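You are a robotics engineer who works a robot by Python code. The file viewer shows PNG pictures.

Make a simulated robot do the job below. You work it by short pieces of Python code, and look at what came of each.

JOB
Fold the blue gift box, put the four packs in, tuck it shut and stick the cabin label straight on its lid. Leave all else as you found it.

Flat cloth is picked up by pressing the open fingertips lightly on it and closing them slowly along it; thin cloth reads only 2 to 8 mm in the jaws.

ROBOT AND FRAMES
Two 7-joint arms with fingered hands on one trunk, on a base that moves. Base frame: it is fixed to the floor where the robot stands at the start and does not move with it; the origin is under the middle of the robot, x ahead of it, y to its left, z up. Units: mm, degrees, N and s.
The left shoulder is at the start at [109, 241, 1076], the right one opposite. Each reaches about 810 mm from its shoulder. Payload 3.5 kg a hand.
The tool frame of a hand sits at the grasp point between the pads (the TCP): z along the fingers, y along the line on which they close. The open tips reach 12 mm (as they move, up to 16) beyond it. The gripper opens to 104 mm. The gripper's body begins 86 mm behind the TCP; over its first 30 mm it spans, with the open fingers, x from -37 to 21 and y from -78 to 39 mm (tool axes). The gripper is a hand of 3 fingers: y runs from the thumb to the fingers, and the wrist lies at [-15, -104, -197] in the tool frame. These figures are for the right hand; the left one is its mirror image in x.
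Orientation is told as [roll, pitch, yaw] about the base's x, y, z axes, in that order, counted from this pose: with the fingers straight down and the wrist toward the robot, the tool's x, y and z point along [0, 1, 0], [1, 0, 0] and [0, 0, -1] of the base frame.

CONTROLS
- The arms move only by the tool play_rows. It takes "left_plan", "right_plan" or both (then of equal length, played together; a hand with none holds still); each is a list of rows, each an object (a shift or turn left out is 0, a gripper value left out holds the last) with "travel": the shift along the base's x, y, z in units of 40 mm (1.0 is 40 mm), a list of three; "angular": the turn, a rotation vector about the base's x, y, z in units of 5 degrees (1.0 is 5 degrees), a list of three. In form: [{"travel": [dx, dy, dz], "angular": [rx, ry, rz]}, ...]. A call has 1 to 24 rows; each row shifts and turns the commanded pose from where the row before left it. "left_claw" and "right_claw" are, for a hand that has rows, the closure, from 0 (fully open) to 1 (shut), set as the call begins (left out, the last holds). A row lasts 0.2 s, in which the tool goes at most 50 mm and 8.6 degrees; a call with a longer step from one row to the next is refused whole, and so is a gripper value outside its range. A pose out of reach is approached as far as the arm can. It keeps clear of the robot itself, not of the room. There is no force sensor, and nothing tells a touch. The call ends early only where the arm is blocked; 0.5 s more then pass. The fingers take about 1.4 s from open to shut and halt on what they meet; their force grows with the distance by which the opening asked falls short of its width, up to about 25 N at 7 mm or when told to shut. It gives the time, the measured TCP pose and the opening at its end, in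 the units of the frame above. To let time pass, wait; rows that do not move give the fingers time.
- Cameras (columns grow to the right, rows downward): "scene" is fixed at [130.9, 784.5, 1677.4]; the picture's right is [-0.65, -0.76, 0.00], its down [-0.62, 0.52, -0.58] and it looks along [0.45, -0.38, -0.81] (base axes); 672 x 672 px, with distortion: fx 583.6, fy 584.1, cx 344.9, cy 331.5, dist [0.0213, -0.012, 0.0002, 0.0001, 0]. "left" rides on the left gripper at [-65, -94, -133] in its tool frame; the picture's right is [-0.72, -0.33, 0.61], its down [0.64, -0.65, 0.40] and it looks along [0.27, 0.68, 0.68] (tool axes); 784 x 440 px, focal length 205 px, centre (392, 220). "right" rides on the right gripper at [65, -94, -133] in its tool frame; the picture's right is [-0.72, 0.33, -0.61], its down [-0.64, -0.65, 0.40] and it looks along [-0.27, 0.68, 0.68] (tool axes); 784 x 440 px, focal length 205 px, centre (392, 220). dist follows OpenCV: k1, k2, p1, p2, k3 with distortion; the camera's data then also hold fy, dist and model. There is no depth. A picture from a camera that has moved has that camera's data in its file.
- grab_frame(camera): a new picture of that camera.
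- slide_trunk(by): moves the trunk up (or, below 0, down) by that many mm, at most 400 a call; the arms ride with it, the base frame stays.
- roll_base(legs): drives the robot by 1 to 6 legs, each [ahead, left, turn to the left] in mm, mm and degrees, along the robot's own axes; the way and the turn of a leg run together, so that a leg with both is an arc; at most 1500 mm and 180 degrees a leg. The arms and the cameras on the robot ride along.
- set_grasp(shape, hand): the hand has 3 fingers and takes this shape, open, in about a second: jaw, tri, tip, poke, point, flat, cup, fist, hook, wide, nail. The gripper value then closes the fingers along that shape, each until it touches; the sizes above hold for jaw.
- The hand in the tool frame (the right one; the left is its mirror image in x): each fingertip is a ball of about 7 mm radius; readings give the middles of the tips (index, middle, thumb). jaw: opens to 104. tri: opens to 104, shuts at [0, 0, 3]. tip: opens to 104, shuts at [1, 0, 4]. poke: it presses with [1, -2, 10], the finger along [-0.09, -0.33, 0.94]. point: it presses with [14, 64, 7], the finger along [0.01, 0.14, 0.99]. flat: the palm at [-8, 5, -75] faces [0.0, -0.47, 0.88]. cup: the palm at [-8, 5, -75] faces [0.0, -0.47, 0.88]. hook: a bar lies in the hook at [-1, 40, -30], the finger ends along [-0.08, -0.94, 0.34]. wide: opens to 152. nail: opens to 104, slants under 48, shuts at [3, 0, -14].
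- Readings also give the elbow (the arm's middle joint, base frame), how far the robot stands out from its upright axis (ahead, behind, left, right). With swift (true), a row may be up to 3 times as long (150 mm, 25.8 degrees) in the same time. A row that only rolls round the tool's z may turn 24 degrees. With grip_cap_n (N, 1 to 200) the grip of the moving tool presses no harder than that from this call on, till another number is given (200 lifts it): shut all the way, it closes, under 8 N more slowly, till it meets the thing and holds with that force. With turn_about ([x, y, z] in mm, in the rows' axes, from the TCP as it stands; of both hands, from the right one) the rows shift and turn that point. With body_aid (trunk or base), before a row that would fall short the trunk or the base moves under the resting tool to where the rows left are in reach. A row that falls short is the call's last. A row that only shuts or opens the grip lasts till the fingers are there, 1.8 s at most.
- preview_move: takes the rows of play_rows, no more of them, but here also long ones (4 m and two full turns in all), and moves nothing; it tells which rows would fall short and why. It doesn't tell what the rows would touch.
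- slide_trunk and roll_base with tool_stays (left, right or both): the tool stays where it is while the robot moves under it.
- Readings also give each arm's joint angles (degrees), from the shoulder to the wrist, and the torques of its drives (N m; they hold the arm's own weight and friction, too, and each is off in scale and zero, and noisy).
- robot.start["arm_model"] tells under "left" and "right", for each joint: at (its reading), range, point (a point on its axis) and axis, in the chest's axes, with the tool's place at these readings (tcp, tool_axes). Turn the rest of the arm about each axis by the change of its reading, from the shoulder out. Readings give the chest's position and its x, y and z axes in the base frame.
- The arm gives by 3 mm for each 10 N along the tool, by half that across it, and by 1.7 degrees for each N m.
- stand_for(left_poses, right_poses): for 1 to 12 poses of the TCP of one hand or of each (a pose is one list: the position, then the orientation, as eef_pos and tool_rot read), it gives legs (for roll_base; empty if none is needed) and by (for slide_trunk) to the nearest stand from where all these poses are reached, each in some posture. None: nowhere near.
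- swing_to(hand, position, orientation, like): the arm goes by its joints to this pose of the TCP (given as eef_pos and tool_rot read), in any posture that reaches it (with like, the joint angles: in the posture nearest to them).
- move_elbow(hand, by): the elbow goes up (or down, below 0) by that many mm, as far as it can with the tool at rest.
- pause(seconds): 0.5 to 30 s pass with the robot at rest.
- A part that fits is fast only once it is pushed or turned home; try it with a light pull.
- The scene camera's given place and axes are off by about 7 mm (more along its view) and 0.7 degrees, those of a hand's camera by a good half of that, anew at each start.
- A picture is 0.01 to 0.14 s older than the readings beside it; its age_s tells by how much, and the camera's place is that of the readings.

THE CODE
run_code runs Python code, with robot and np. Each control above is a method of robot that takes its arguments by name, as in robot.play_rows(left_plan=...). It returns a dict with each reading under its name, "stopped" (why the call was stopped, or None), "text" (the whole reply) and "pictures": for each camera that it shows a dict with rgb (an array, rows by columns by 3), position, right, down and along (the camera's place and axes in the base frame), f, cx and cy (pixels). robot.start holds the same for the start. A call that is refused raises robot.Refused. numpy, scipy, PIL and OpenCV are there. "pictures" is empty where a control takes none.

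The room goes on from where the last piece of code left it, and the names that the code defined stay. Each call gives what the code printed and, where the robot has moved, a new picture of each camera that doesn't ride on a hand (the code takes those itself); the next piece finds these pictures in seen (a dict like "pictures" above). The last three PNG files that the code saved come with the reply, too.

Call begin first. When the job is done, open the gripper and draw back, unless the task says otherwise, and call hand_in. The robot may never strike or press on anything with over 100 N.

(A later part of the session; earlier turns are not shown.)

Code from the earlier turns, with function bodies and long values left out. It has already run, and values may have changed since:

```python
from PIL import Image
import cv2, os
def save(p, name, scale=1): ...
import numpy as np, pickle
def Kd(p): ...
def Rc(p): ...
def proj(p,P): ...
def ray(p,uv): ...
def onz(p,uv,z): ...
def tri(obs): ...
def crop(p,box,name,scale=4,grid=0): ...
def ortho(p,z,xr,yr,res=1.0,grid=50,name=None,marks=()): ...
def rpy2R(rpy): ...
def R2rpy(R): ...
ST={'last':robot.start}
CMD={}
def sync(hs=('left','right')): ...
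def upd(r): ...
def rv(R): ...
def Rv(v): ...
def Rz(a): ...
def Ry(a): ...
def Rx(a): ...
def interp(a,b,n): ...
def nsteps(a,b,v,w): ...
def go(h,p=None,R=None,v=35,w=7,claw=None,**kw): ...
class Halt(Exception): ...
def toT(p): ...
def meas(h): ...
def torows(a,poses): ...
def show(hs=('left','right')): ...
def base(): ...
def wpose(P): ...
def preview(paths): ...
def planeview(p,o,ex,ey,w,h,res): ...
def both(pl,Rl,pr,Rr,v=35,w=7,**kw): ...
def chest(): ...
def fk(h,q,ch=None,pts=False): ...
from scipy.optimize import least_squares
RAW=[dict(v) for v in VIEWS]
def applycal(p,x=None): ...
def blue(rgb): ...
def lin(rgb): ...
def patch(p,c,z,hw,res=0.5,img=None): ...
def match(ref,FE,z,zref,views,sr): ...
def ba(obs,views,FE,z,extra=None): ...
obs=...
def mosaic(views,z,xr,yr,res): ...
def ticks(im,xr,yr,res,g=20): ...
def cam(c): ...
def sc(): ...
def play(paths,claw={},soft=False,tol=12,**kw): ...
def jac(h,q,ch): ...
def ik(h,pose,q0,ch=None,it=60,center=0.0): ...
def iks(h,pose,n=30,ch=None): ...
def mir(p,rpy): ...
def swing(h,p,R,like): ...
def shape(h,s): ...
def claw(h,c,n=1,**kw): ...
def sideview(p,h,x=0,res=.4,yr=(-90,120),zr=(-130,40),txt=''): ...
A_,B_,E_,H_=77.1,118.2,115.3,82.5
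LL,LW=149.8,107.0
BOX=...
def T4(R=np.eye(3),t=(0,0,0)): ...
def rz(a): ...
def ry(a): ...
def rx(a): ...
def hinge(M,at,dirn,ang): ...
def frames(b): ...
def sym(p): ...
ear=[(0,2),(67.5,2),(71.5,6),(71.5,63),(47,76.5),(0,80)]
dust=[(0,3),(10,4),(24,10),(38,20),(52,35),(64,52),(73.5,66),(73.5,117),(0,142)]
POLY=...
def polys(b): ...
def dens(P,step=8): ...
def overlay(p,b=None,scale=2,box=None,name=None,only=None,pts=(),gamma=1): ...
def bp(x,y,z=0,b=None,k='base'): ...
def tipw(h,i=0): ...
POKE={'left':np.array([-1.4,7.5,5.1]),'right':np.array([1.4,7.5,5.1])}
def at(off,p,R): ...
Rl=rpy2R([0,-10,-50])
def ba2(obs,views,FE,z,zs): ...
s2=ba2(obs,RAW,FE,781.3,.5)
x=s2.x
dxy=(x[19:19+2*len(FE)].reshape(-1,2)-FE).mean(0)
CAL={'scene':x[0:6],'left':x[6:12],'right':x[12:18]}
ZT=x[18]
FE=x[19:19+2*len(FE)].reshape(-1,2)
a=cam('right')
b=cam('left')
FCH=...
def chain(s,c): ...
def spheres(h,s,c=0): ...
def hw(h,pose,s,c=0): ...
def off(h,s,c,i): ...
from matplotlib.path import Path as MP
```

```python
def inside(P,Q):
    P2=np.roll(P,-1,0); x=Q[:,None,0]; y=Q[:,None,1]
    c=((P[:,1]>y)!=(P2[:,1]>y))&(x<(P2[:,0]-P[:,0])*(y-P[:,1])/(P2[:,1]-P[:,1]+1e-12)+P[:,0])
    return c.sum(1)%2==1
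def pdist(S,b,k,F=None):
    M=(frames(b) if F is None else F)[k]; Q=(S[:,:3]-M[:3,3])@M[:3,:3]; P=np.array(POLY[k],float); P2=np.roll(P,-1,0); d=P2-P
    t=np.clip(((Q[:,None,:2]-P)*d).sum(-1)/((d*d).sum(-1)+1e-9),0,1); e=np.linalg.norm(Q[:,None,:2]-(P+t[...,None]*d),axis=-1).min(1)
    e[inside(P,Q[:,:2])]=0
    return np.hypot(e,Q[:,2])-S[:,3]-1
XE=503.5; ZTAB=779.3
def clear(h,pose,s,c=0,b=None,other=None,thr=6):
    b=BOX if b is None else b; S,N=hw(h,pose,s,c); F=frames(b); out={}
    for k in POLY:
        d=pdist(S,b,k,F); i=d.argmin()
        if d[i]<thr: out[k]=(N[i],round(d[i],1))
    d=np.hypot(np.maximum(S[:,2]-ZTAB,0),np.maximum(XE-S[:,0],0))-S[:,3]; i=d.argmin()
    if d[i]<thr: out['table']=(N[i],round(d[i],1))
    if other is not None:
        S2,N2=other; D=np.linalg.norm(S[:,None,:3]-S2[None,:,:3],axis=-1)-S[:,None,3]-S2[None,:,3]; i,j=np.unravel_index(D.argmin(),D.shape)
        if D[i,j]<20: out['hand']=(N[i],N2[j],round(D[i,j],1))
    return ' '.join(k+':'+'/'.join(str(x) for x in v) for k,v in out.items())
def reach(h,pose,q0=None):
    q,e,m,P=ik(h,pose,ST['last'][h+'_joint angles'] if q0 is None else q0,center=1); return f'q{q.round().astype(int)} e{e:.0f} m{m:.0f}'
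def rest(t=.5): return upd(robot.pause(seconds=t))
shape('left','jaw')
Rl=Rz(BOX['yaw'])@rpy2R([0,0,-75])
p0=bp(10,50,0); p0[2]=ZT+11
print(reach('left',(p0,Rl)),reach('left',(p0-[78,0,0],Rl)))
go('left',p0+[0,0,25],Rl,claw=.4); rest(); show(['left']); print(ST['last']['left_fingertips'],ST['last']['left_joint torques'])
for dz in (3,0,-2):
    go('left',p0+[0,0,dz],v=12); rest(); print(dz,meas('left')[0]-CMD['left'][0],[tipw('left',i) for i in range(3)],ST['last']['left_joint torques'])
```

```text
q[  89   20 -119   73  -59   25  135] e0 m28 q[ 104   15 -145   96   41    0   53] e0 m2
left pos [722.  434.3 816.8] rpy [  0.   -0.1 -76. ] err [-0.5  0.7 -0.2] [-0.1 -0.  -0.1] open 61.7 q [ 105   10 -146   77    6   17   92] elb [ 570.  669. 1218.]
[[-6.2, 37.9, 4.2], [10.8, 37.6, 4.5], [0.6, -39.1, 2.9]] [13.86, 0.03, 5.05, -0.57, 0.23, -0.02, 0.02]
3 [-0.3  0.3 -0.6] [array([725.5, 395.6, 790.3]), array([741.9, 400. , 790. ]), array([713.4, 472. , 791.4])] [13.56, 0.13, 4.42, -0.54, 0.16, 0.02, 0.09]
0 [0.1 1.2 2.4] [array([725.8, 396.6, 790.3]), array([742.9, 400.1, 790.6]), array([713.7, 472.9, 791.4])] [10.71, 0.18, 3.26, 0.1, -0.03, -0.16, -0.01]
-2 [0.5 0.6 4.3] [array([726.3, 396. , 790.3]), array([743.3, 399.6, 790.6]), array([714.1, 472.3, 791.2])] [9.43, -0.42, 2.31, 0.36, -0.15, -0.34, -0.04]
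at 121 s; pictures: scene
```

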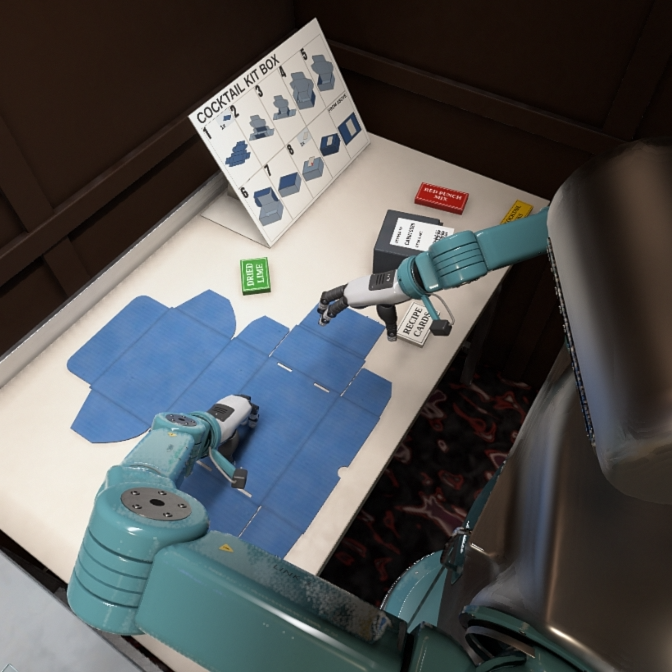

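```python
ZC=794.5
def elbow(h,by):
    r=upd(robot.move_elbow(hand=h,by=by)); t=r['text'].split('time_s:')[0].strip()
    if t: print(t)
go('left',[*CMD['left'][0][:2],ZC+8],v=12)
elbow('left',-170); show(['left'])
go('left',[*CMD['left'][0][:2],ZC-2],v=6); rest(); show(['left'])
go('left',CMD['left'][0]+[-80,35,0],Rz(0.85)@CMD['left'][1],v=10); rest(); show(['left'])
BOX['x']-=80; BOX['y']+=35; BOX['yaw']=0
a=cam('right'); overlay(a,name='a.png')
```

```text
left pos [722.2 435.  802.6] rpy [  0.    0.1 -76.1] err [-0.3  1.3  0.1] [ 0.1  0.  -0.2] open 61.2 q [  60   23  -67   75 -104   56  144] elb [ 503.  725. 1031.]
left pos [723.5 434.7 794.8] rpy [  0.1  -0.2 -76.1] err [0.9 1.  2.3] [-0.2 -0.1 -0.2] open 61.2 q [  60   22  -67   74 -103   54  142] elb [ 502.  723. 1029.]
left pos [642.4 468.8 793.8] rpy [  0.1  -0.3 -75.4] err [-0.1  0.1  1.3] [-0.3 -0.2 -0.4] open 61.2 q [  52   37  -68   99 -112   53  156] elb [ 458.  792. 1020.]
at 131 s; pictures: scene, a.png
```

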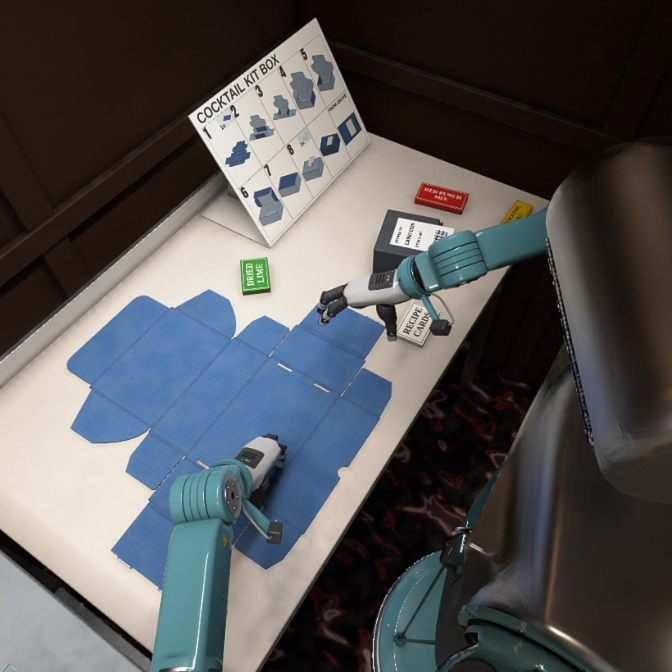

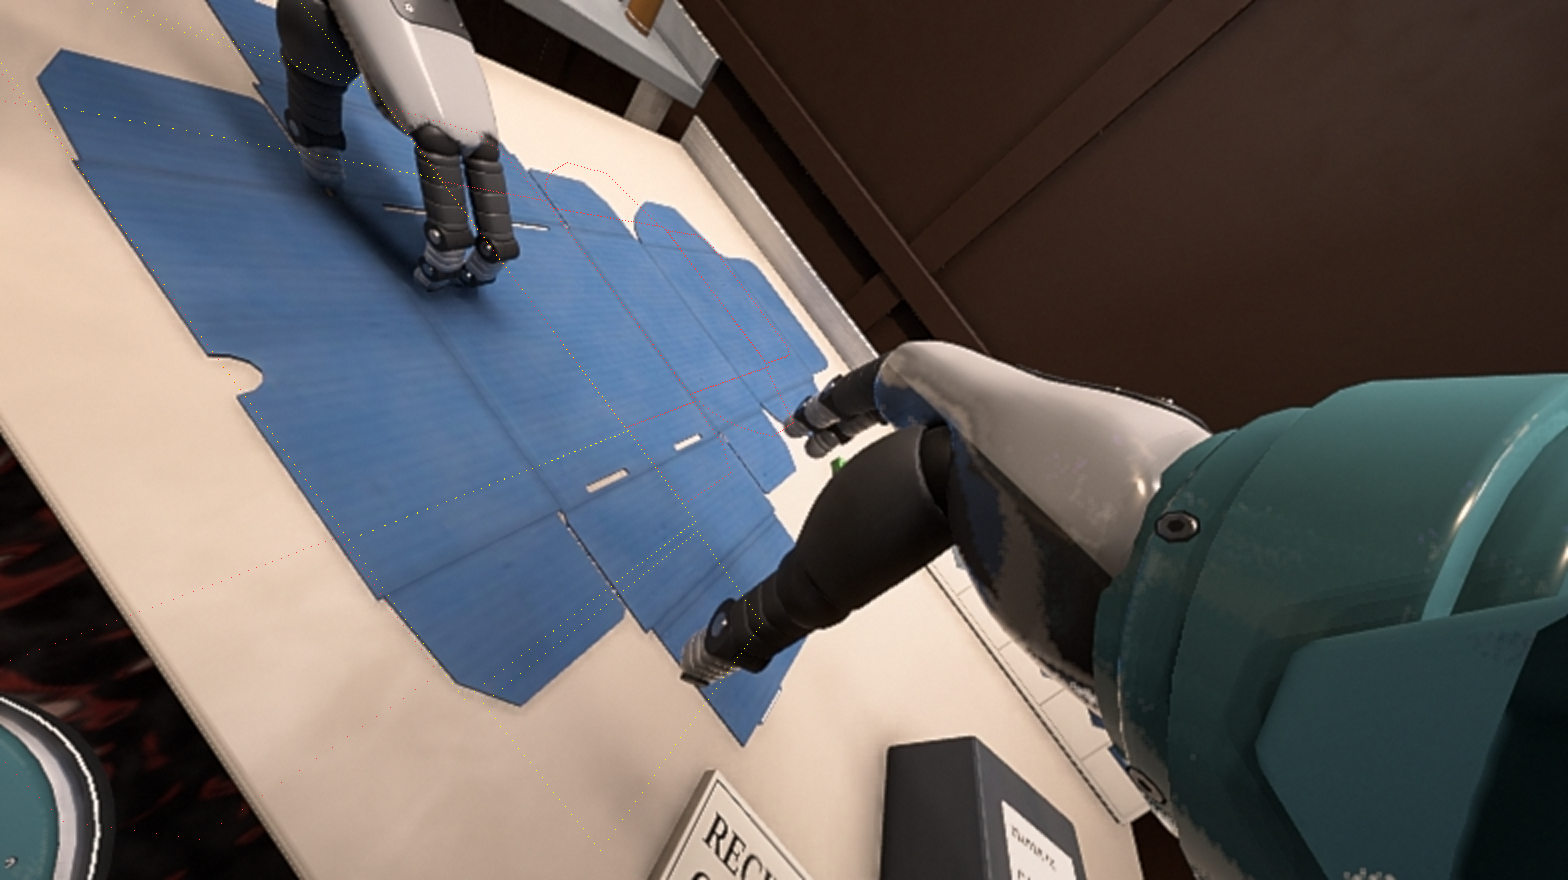

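```python
print(ST['last']['left_fingertips'],ST['last']['left_joint torques'])
BOX['x']+=80; BOX['y']-=35; BOX['yaw']=-.85
go('left',CMD['left'][0]+[0,0,50],v=20)
shape('left','flat'); ft=np.array(ST['last']['left_fingertips']); print(ft)
Rl=rpy2R([0,0,-30])@Ry(0)
for a_ in (-15,-10,10,15):
    R_=Rz(-30)@rpy2R([a_,-5,0]); print(a_,(R_@ft.T).T[:,2])
```

```text
[[-6.2, 37.9, 4.2], [11.1, 37.7, 3.9], [0.6, -39.1, 2.9]] [7.78, 1.71, 4.41, 3.4, 0.15, 0.35, 0.05]
[[-10.5  90.6 -19.3]
 [ 10.9 100.4 -13.5]
 [-47.6  52.4 -44.9]]
-15 [29.2 18.9 60. ]
-10 [28.6 20.1 56.9]
10 [25.  23.9 40.4]
15 [23.8 24.6 35.5]
at 135 s; pictures: scene
```

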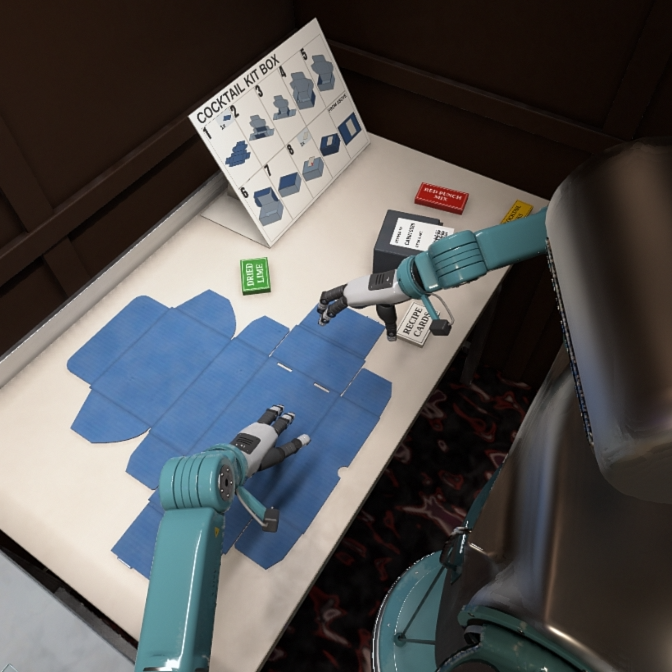

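```python
shape('right','flat')
def tips(h): return np.array(ST['last'][h+'_fingertips'])
def goboth(L,R,v=35,w=7,**kw): return both(L[0],L[1],R[0],R[1],v=v,w=w,**kw)
Rl=Rz(-25)@rpy2R([13,0,0]); Rr=Rz(25)@rpy2R([-13,0,0])
ol=tips('left')[:2].mean(0); orr=tips('right')[:2].mean(0)
def PL(z,dx=0,dy=0): return at(ol,[770+dx,385+95+dy,z],Rl), at(orr,[770+dx,385-95+dy,z],Rr)
L,R=PL(789); print(clear('left',L,'flat',other=hw('right',R,'flat')),reach('left',L),reach('right',R))
goboth(*PL(815),v=30); rest(); show()
for z in (793,789,786,783):
    goboth(*PL(z),v=12); rest()
    for h in ('left','right'): print(z,h,meas(h)[0]-CMD[h][0],tipw(h,0),tipw(h,1),ST['last'][h+'_joint torques'][:4])
goboth(*PL(783,-20,15),v=5); rest(); show()
a=cam('right'); overlay(a,name='a.png')
```

```text
base:middletip/-4.8 SL:middletip/2.9 table:middletip/-3.1 q[  14    9  -24  108 -164   72  172] e86 m0 q[ 37  33 -59 106  12 -68  33] e0 m38
NOTE:  ['left hand out of reach, approached as far as the arm can: row 7 (row 7: joint 5, 7 at its end (1 is at the shoulder); short by 10.0 mm and 7.0 degrees)']
left pos [672.4 514.  805.4] rpy [  9.3   1.3 -37.9] err [ -8.5 -13.4  12.1] [ -2.5   3.  -12.9] open 0.0 q [  20   16  -28  111 -164   77  173] elb [358. 706. 916.]
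right pos [678.9 240.2 811.1] rpy [-11.4  -1.3  24.5] err [-5.5 -5.7 13.2] [ 2.  -0.5 -0.5] open 95.9 q [ 39  38 -58 114  16 -71  35] elb [413. -14. 992.]
Traceback (most recent call last):
  File "code23", line 9, in <module>
    goboth(*PL(815),v=30); rest(); show()
    ~~~~~~^^^^^^^^^^^^^^^
  File "code23", line 4, in goboth
    def goboth(L,R,v=35,w=7,**kw): return both(L[0],L[1],R[0],R[1],v=v,w=w,**kw)
                                          ~~~~^^^^^^^^^^^^^^^^^^^^^^^^^^^^^^^^^^
  File "code9", line 10, in both
    return play({'left':interp(CMD['left'],bl,n),'right':interp(CMD['right'],br,n)},**kw)
  File "code13", line 28, in play
    if not soft: raise Halt(str(r.get('stopped'))+' '+str(odd))
                 ^^^^^^^^^^^^^^^^^^^^^^^^^^^^^^^^^^^^^^^^^^^^^^
Halt: None ['left hand out of reach, approached as far as the arm can: row 7 (row 7: joint 5, 7 at its end (1 is at the shoulder); short by 10.0 mm and 7.0 degrees)']
at 140 s; pictures: scene
```

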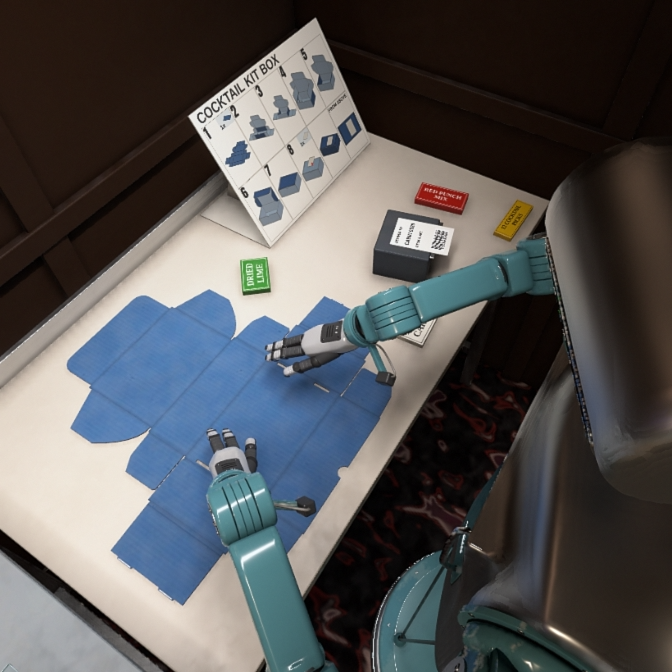

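```python
print(ol,orr,tips('left'),tips('right'),ST['last']['left_shape'])
sync()
go('left',CMD['left'][0]+[0,0,70],v=25,soft=True)
tp=PL(900)[0]
q,e,m,P=ik('left',tp,[39,38,-58,114,16,-71,35],center=1); print(q,e,m)
swing('left',*tp,q); print(tips('left'))
```

```text
[ -0.2 100.8 -22.3] [ -0.1  96.2 -17.5] [[-12.4  95.2 -24.7]
 [ 12.  106.3 -19.9]
 [-40.2  56.2 -47.3]] [[ 12.   95.3 -25.3]
 [-10.6 101.7 -14.9]
 [ 40.   57.9 -46.4]] flat
[ 60.7  39.8 -72.9 119.5  26.6 -80.2  45.8] 8.943378568781555e-07 24.492486585250575

left pos [680.6 528.6 877.5] rpy [ 13.3   0.1 -25. ] err [-0.3  1.3 -0.8] [ 0.3 -0.  -0. ] open 0.0 q [ 58  39 -70 120  26 -81  44] elb [ 468.  803. 1046.]
[[-12.4  95.2 -24.7]
 [ 12.  106.3 -19.9]
 [-40.2  56.2 -47.3]]
at 146 s; pictures: scene
```

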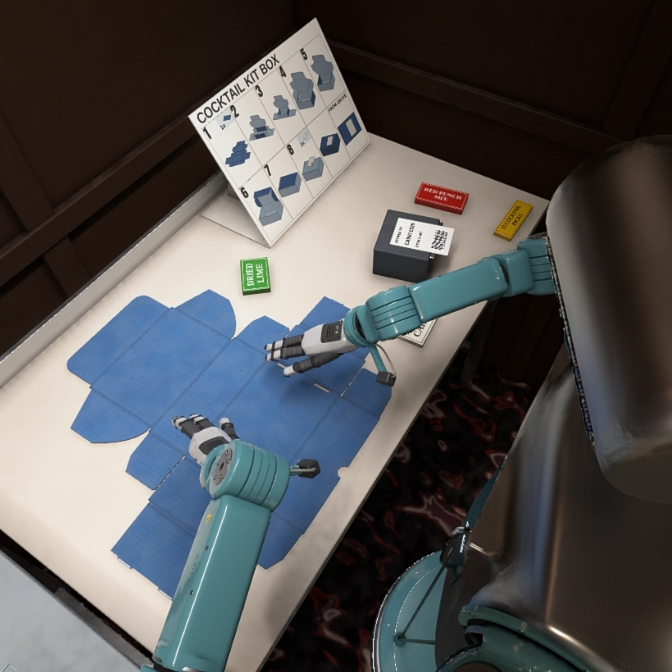

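```python
ol=tips('left')[1]; orr=tips('right')[1]
def PL(z,dx=0,dy=0): return at(ol,[765+dx,385+95+dy,z],Rl), at(orr,[765+dx,385-95+dy,z],Rr)
goboth(*PL(810),v=30); rest(); show()
for z in (793,789,786,783):
    goboth(*PL(z),v=12); rest()
    for h in ('left','right'): print(z,h,meas(h)[0]-CMD[h][0],tipw(h,0),tipw(h,1),ST['last'][h+'_joint torques'][:4])
goboth(*PL(783,-20,15),v=5); rest(); show()
a=cam('right'); overlay(a,name='a.png')
```

```text
left pos [664.2 518.7 787.1] rpy [ 13.2   0.1 -25. ] err [-1.4  0.4 -0.8] [ 0.2  0.  -0. ] open 0.0 q [ 49  36 -76 112  13 -72  48] elb [ 448.  792. 1009.]
right pos [668.8 253.3 791.7] rpy [-12.8  -0.3  24.8] err [ 0.2  1.  -1. ] [ 0.3 -0.2 -0.2] open 95.9 q [ 38  35 -60 112  12 -72  36] elb [408.  -2. 981.]
793 left [0.1 1.3 0.6] [744.5 463.3 792.5] [765.1 481.2 793.4] [8.52, 1.3, 5.97, 4.75]
793 right [-0.2 -0.9  1. ] [747.5 307.  799.2] [764.9 288.6 794.5] [10.08, 1.42, 3.77, 3.59]
789 left [1.  0.8 1. ] [747.8 462.8 788.9] [766.3 480.8 789.8] [7.53, 1.73, 5.36, 4.83]
789 right [-0.3  0.8 -1.1] [747.4 308.7 793.1] [766.1 292.  792.7] [9.94, 0.43, 3.45, 3.25]
786 left [-0.1 -0.5  1.9] [746.3 463.3 789. ] [765.  478.4 789.1] [6.84, 1.48, 4.82, 3.99]
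786 right [-0.5  1.1 -1.1] [747.3 309.1 790.1] [766.9 292.5 789.7] [9.54, 1.46, 3.67, 3.27]
783 left [0.2 0.8 4.6] [746.4 464.5 789.3] [764.7 479.6 790.4] [5.53, 1.85, 3.8, 3.93]
783 right [-0.6 -0.8 -0.7] [748.1 308.2 787.8] [767.8 290.9 788.1] [8.17, 1.92, 2.76, 2.85]
left pos [647.  531.5 764.6] rpy [ 13.2  -1.2 -25.1] err [ 1.4 -1.8  3.7] [-0.3 -1.2 -0.1] open 0.0 q [ 45  40 -76 113   8 -68  50] elb [ 423.  805. 1004.]
right pos [649.2 267.8 765.6] rpy [-12.8  -0.8  24.8] err [ 0.6  0.5 -0.1] [ 0.5 -0.6 -0.2] open 96.0 q [ 34  33 -62 111   5 -71  38] elb [396.   9. 967.]
at 155 s; pictures: scene, a.png
```

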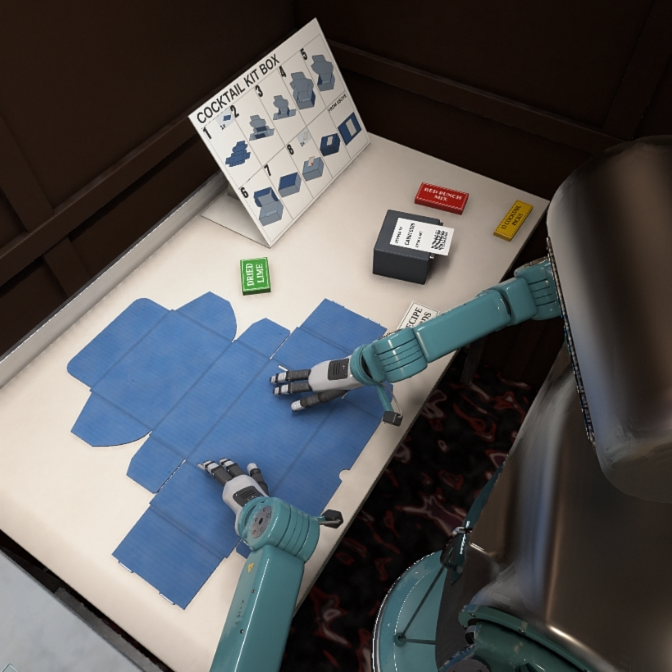

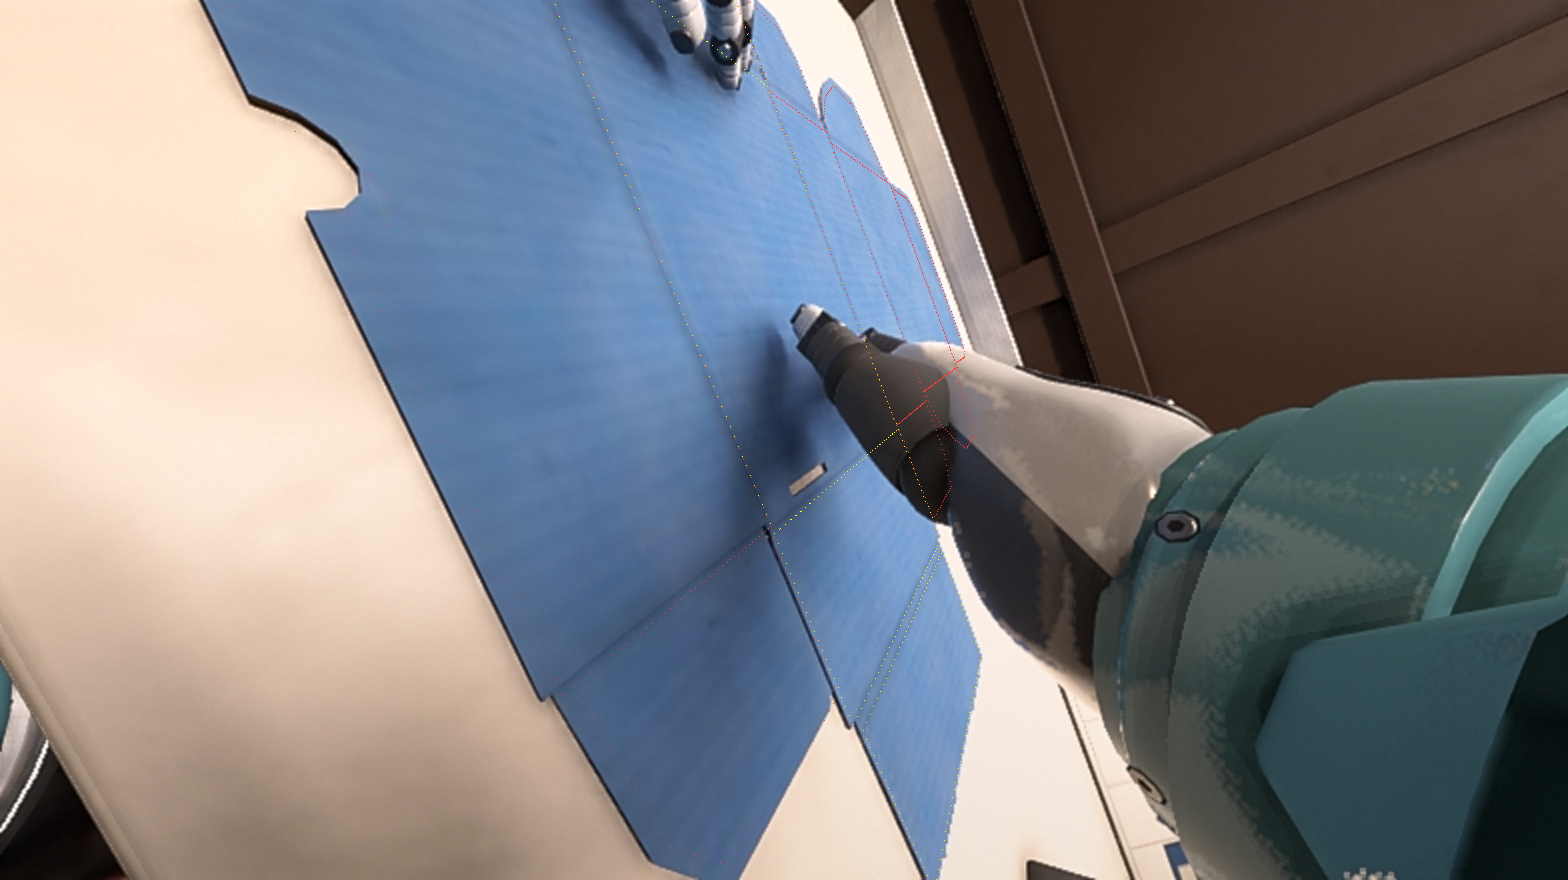

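```python
from scipy.ndimage import map_coordinates
def bluem(p):
    f=p['rgb'].astype(np.float32); r_,g_,b_=f[...,0],f[...,1],f[...,2]
    return np.clip(np.minimum((b_-r_)/(b_+r_+20)/.16,(b_-g_)/(b_+g_+20)/.07),0,1.5)
LOC={k:dens(np.c_[np.array(v,float),np.zeros(len(v))],5) for k,v in POLY.items()}
def allpts(b):
    F=frames(b); return np.vstack([LOC[k]@F[k][:3,:3].T+F[k][:3,3] for k in LOC])
KEY=np.concatenate([[k]*len(LOC[k]) for k in LOC]); NXT=np.concatenate([np.roll(np.arange(len(LOC[k])),-1)+sum(len(LOC[j]) for j in list(LOC)[:i]) for i,k in enumerate(LOC)])
def fit(views,keys,b=None,rng=(10,6,3,2),only=None,verbose=True):
    b=dict(BOX if b is None else b); BM=[cv2.GaussianBlur(bluem(p),(0,0),.6) for p in views]
    for sr in rng:
        P=allpts(b); obs=[]
        for p,bm in zip(views,BM):
            H,W=bm.shape; m=np.zeros((H*2,W*2),np.uint8)
            for k,Q in polys(b).items():
                u=proj(p,dens(Q,10)); u=u[u[:,0]>-5000]
                if len(u)>2: cv2.fillPoly(m,[np.clip(np.round((u*2+.5)*8),-1e5,1e5).astype(np.int32)],1,shift=3)
            u=proj(p,P); t=u[NXT]-u; t/=np.linalg.norm(t,axis=1,keepdims=True)+1e-9; n=np.c_[-t[:,1],t[:,0]]; u2=(u+u[NXT])/2
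            ok=(u2[:,0]>3)&(u2[:,0]<W-3)&(u2[:,1]>3)&(u2[:,1]<H-3)&(u[:,0]>-5000)&(u[NXT,0]>-5000)
            if only: ok&=np.isin(KEY,only)
            g=lambda q:map_coordinates(m,[q[:,1]*2+.5,q[:,0]*2+.5],order=0)
            a1=g(u2+1.5*n)|g(u2+3*n); a2=g(u2-1.5*n)|g(u2-3*n); ok&=a1!=a2; n=np.where((a1>0)[:,None],-n,n)
            idx=np.where(ok)[0]; ss=np.arange(-sr-2,sr+2.01,.25); Q=u2[idx,None]+ss[None,:,None]*n[idx,None]
            v=map_coordinates(bm,[Q[...,1],Q[...,0]],order=1,mode='nearest')
            sco=np.minimum(v[:,:-16],v[:,3:-13]).clip(0,1)-np.maximum(v[:,16:],v[:,13:-3]).clip(0,1)
            cr=(v[:,8:-8]>=.7)&(v[:,9:-7]<.7)&(sco>.55); d=np.where(cr,np.abs(ss[8:-8]),99); j=d.argmin(1); good=d.min(1)<99
            obs.append((p,idx[good],n[idx][good],(u2[idx]+(ss[8:-8][j]+.12)[:,None]*n[idx])[good]))
        x0=np.array([b[k] for k in keys],float)
        def f(x):
            bb=dict(b); bb.update(zip(keys,x)); P=allpts(bb); P=(P+P[NXT])/2
            return np.concatenate([((proj(p,P[i])-e)*n).sum(1) for p,i,n,e in obs]+[(x-x0)*.02])
        s=least_squares(f,x0,loss='cauchy',f_scale=max(.7,sr/4),max_nfev=15); b.update(zip(keys,[float(v) for v in s.x]))
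    if verbose:
        sd=np.sqrt(np.diag(np.linalg.inv(s.jac.T@s.jac)))*.7
        print(' '.join(f'{k}={b[k]:.1f}({e:.1f})' for k,e in zip(keys,sd)),'n',[len(o[1]) for o in obs],'med',round(float(np.median(np.abs(s.fun))),2))
    return b
_=fit([applycal(RAW[0])],['x','y','yaw']); _=fit([applycal(RAW[13])],['x','y','yaw']); _=fit([applycal(RAW[14])],['x','y','yaw'])
BOX=fit([sc(),a,cam('left')],['x','y','yaw'])
for h in ('left','right'): print(h,tipw(h,0),tipw(h,1),tips(h).ravel(),ST['last'][h+'_joint torques'][:4])
```

```text
x=712.4(0.1) y=384.1(0.1) yaw=-0.8(0.0) n [438] med 0.13
x=711.7(0.1) y=383.5(0.2) yaw=-0.8(0.0) n [365] med 0.37
x=712.4(0.1) y=384.7(0.2) yaw=-0.9(0.0) n [369] med 0.38
x=707.5(0.1) y=387.7(0.1) yaw=-0.6(0.0) n [384, 203, 180] med 0.38
left [726.5 474.8 788.1] [745.6 492.4 789.5] [-12.3  96.5 -25.   11.4 106.4 -20.6 -40.2  56.2 -47.3] [4.96, 2.75, 3.08, 3.02]
right [729.5 322.1 788.4] [747.8 307.  788.8] [ 10.4  96.  -24.4 -10.5 106.3 -19.9  40.   57.9 -46.4] [6.79, 0.87, 2.37, 2.86]
at 155 s; pictures: none, as the robot has not moved
```

```python
goboth(*PL(840,-20,15),v=20)
shape('left','jaw'); shape('right','nail')
def chk(paths):
    n=max(len(v) for v in paths.values()); paths={h:list(v)+[v[-1]]*(n-len(v)) for h,v in paths.items()}
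    k=int(np.ceil(n/24)); t=preview({h:v[::-1][::k][::-1] for h,v in paths.items()})
    return 'ok' if t.startswith('every row') else t
Rl=Rz(BOX['yaw'])@rpy2R([0,0,-50]); pl=bp(15,60,0); pl[2]=ZC
Rr=Rz(BOX['yaw'])@rpy2R([0,-8,0])
pe=bp(-A_-H_,-55,0)
goboth((pl+[0,0,25],Rl),at(off('right','nail',.53,2),[pe[0]-14,pe[1],820],Rr),claw={'left':.4,'right':.53},v=25); rest(1)
go('left',pl-[0,0,3],v=12); rest(); show(); print(tips('right'))
oth=tips('right')[2]
for z in (797,794,792,790,788):
    go('right',*at(oth,[pe[0]-14,pe[1],z],Rr),v=12); rest(); print(z,meas('right')[0]-CMD['right'][0],tipw('right',2),tipw('right',0),ST['last']['right_joint torques'][:4])
a=cam('right'); b=cam('left'); overlay(a,name='a.png'); overlay(b,name='b.png')
```

```text
left pos [724.7 447.  795.3] rpy [  0.   -0.1 -50.7] err [ 1.5 -0.5  3.8] [-0.1 -0.1 -0.1] open 63.2 q [ 62  29 -77  87  54 -46   8] elb [ 499.  750. 1040.]
right pos [566.6 334.2 813. ] rpy [-0.2 -8.1 -0.6] err [-0.3  0.8 -0.6] [-0.2 -0.1  0. ] open 49.0 q [ 22  22 -66 126 -19 -94  65] elb [352.  65. 922.]
[[  1.3  32.1 -13.7]
 [ -8.4  -3.4 -47.2]
 [  0.4 -32.2 -14.1]]
797 [-0.1  0.1 -0.9] [533.2 334.6 796. ] [596.9 334.8 804.7] [6.39, -1.76, 1.53, 4.18]
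794 [ 0.   0.4 -0.9] [533.3 334.9 793. ] [597.  335.1 801.7] [6.24, -2.02, 1.91, 4.35]
792 [-0.5 -0.9 -1.1] [532.8 333.5 790.8] [596.5 333.8 799.5] [6.2, -1.49, 1.64, 4.2]
790 [-0.6  0.1  0.5] [532.7 334.6 790.5] [596.4 334.9 799. ] [6.22, -1.49, 1.36, 4.35]
788 [-0.6 -1.1  0.3] [532.6 333.4 788.2] [596.3 333.6 796.9] [5.28, -1.27, 1.57, 3.67]
at 169 s; pictures: scene, a.png, b.png
```

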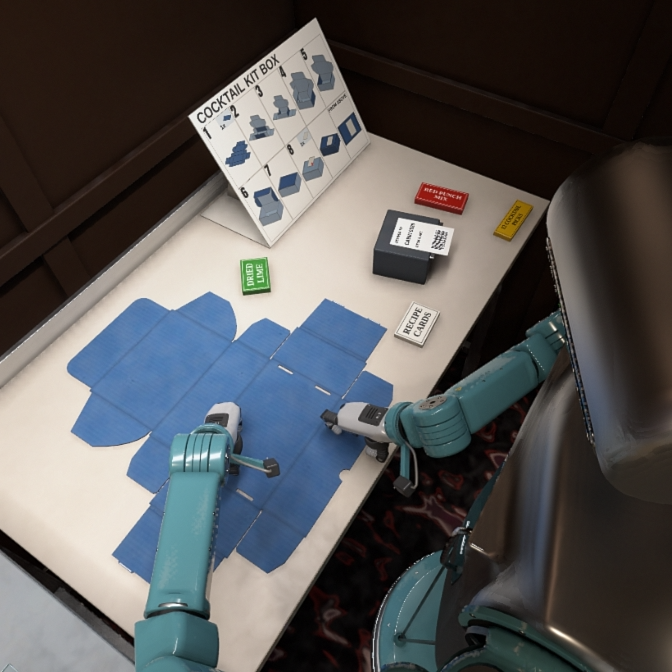

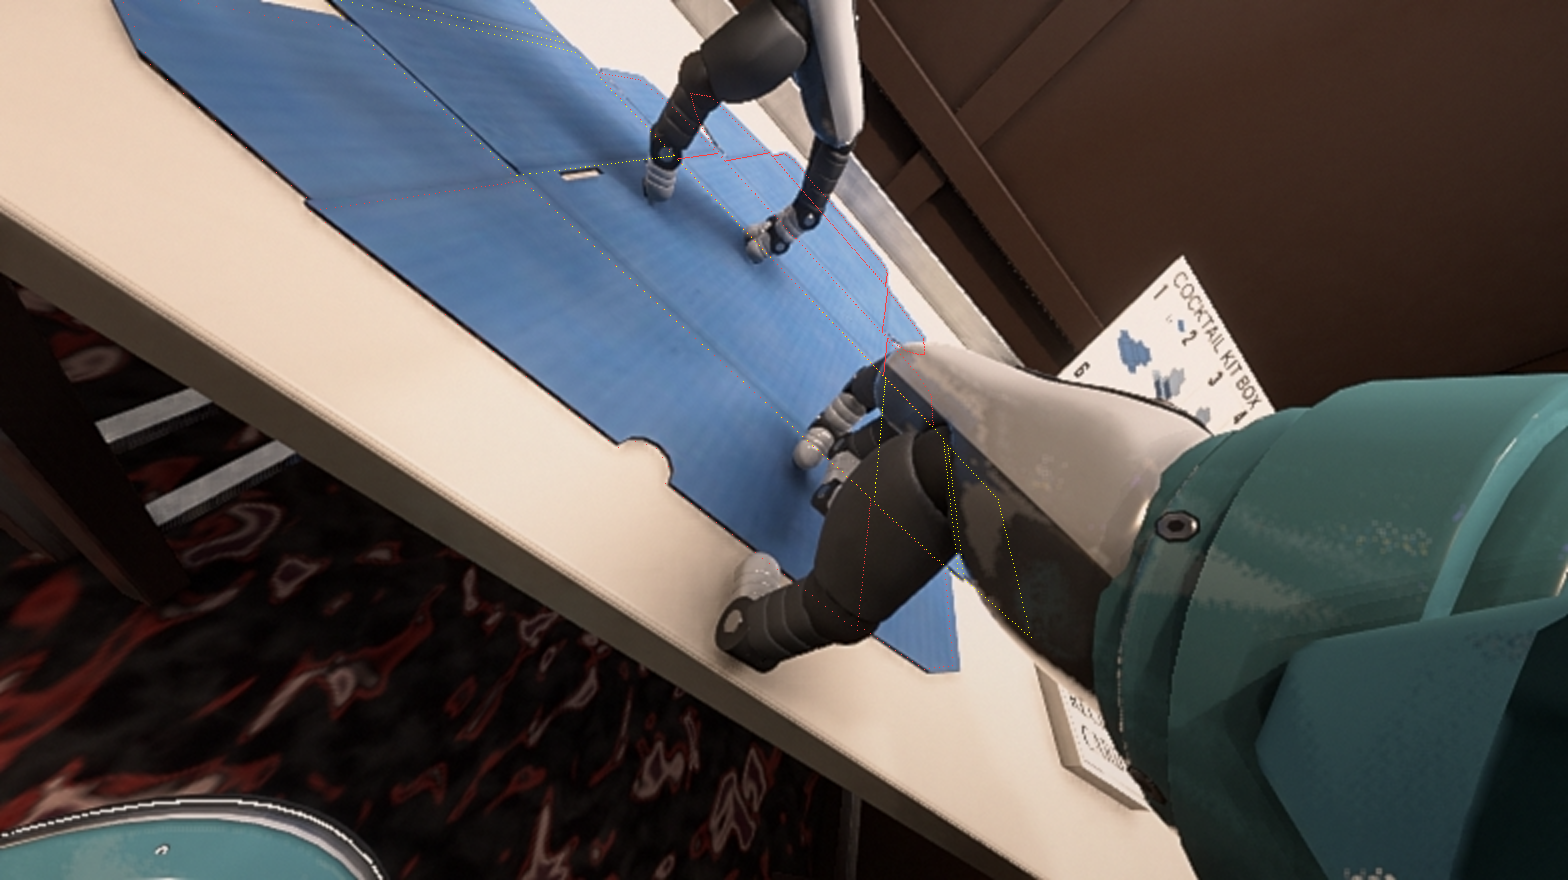

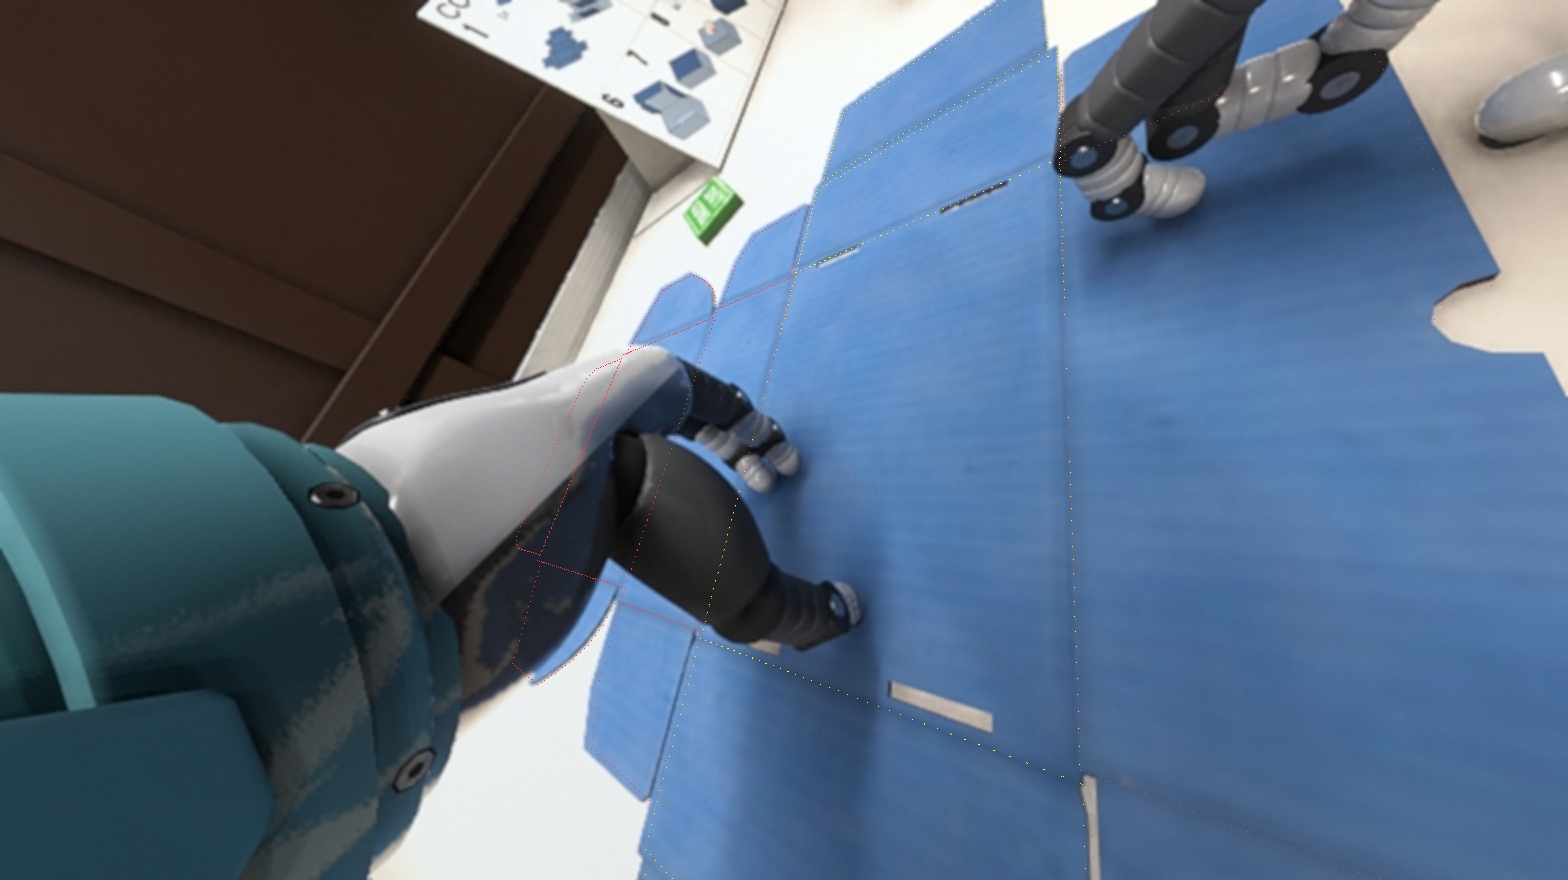

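```python
BOX=fit([sc(),a,b],['x','y','yaw']); pe=bp(-A_-H_,-55,0); print(pe)
def trq(h): return np.array(ST['last'][h+'_joint torques'][:4])
for dx,z in ((-14,786.5),(-8,786.5),(-4,786.5),(0,786.5),(3,786.5)):
    go('right',*at(oth,[pe[0]+dx,pe[1],z],Rr),v=3); rest(); print(dx,z,meas('right')[0]-CMD['right'][0],tipw('right',2),tips('right')[2],trq('right'))
b=cam('left'); crop(b,(640,0,784,120),'a.png',6)
for dx,z in ((3,790),(4,797)):
    go('right',*at(oth,[pe[0]+dx,pe[1],z],Rr),v=3); rest(); print(dx,z,meas('right')[0]-CMD['right'][0],tipw('right',2),tips('right')[2],trq('right'))
a=cam('right'); b=cam('left'); overlay(a,name='b.png'); overlay(b,name='c.png')
```

```text
x=707.2(0.1) y=387.8(0.1) yaw=-0.6(0.0) n [399, 162, 137] med 0.38
[547.1 334.5 780. ]
-14 786.5 [-0.7 -0.9  1.5] [532.4 333.6 788.5] [  0.3 -32.  -14.7] [ 5.  -1.3  1.4  3. ]
-8 786.5 [-1.5  0.3  0.6] [537.5 334.9 787.1] [  0.5 -32.2 -14.1] [ 5.5 -0.8  1.7  2.8]
-4 786.5 [-2.9  0.7  0.4] [539.6 335.4 787.1] [  0.7 -32.8 -14.3] [ 6.4 -0.6  2.2  2.4]
0 786.5 [-3.1  0.3  1. ] [543.3 335.2 787.3] [  0.8 -33.  -13.9] [ 6.9 -0.3  2.2  2.2]
3 786.5 [-3.8  0.1  1.2] [545.5 335.  787.5] [  0.8 -33.  -13.9] [ 6.4 -0.8  2.4  2.5]
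3 790 [-0.7  0.5 -2. ] [550.2 334.9 786.8] [  0.3 -31.5 -12.9] [ 7.5 -1.4  2.7  4.8]
4 797 [ 0.9  0.9 -1. ] [551.7 335.5 796. ] [  0.5 -32.4 -14.3] [ 6.4 -1.9  2.4  4.2]
at 178 s; pictures: scene, a.png, b.png, c.png
```

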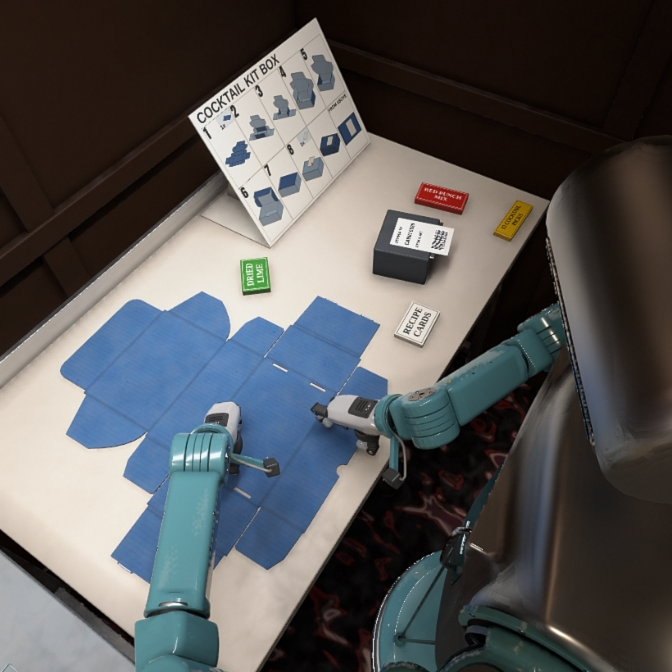

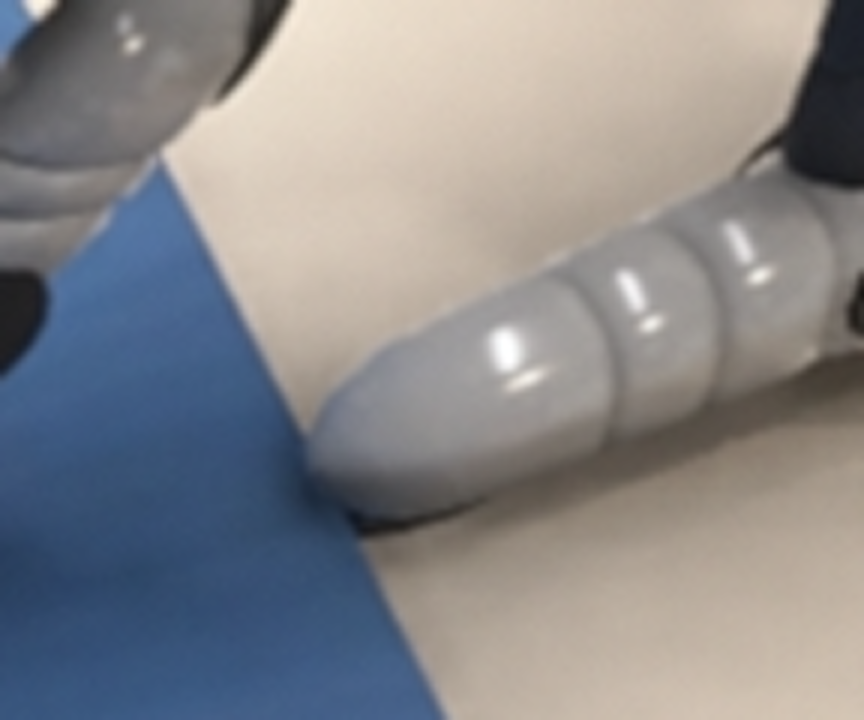

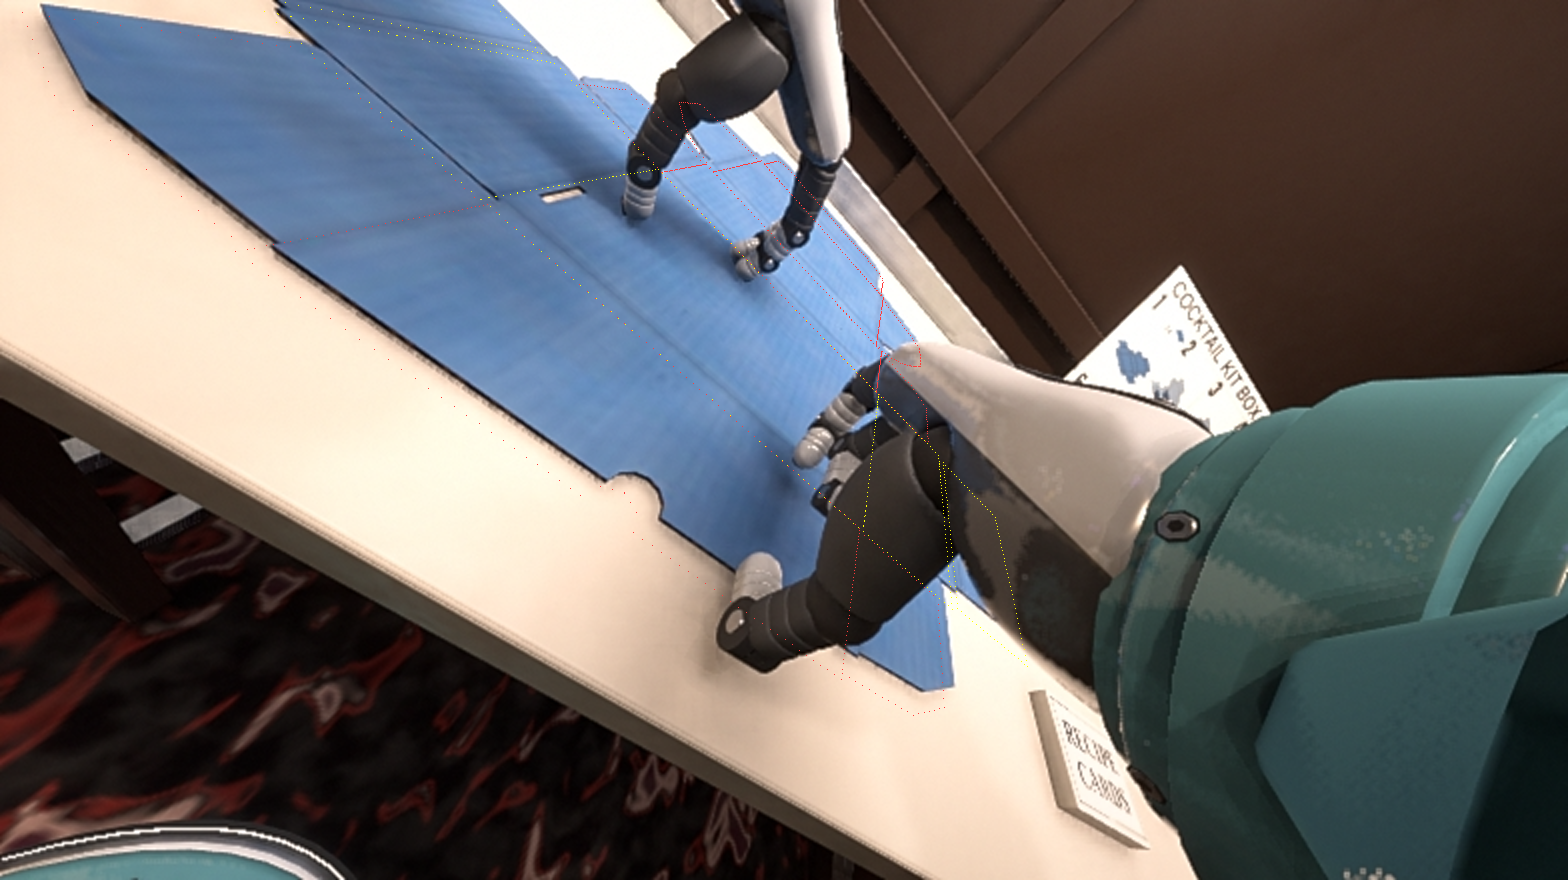

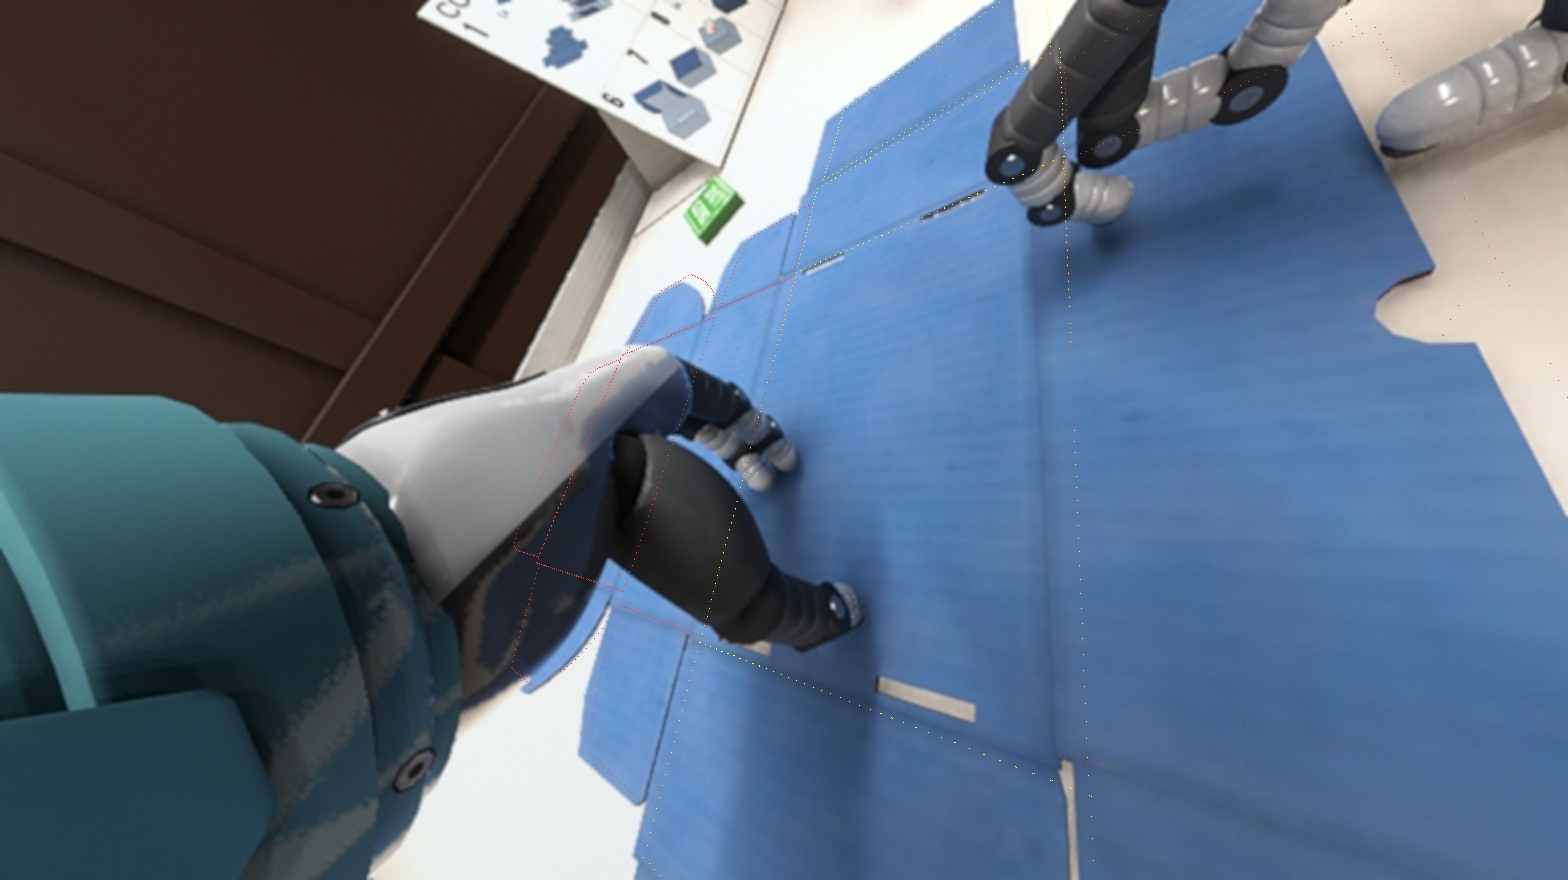

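```python
s_=sc()
BOX=fit([s_,a,b],['x','y','yaw','F'],rng=(20,14,8,4,2))
print(bp(H_,55,k='F'),tipw('right',2),tipw('right',0))
overlay(a,name='a.png',scale=5,box=(200,170,480,380),b={}); overlay(b,name='b.png',scale=6,box=(620,0,784,160),b={})
```

```text
x=715.7(0.0) y=387.9(0.1) yaw=1.0(0.0) F=2.1(0.1) n [395, 192, 184] med 0.38
[557.1 330.2 783.1] [551.7 335.5 796. ] [615.6 335.7 804.6]
at 178 s; pictures: a.png, b.png
```

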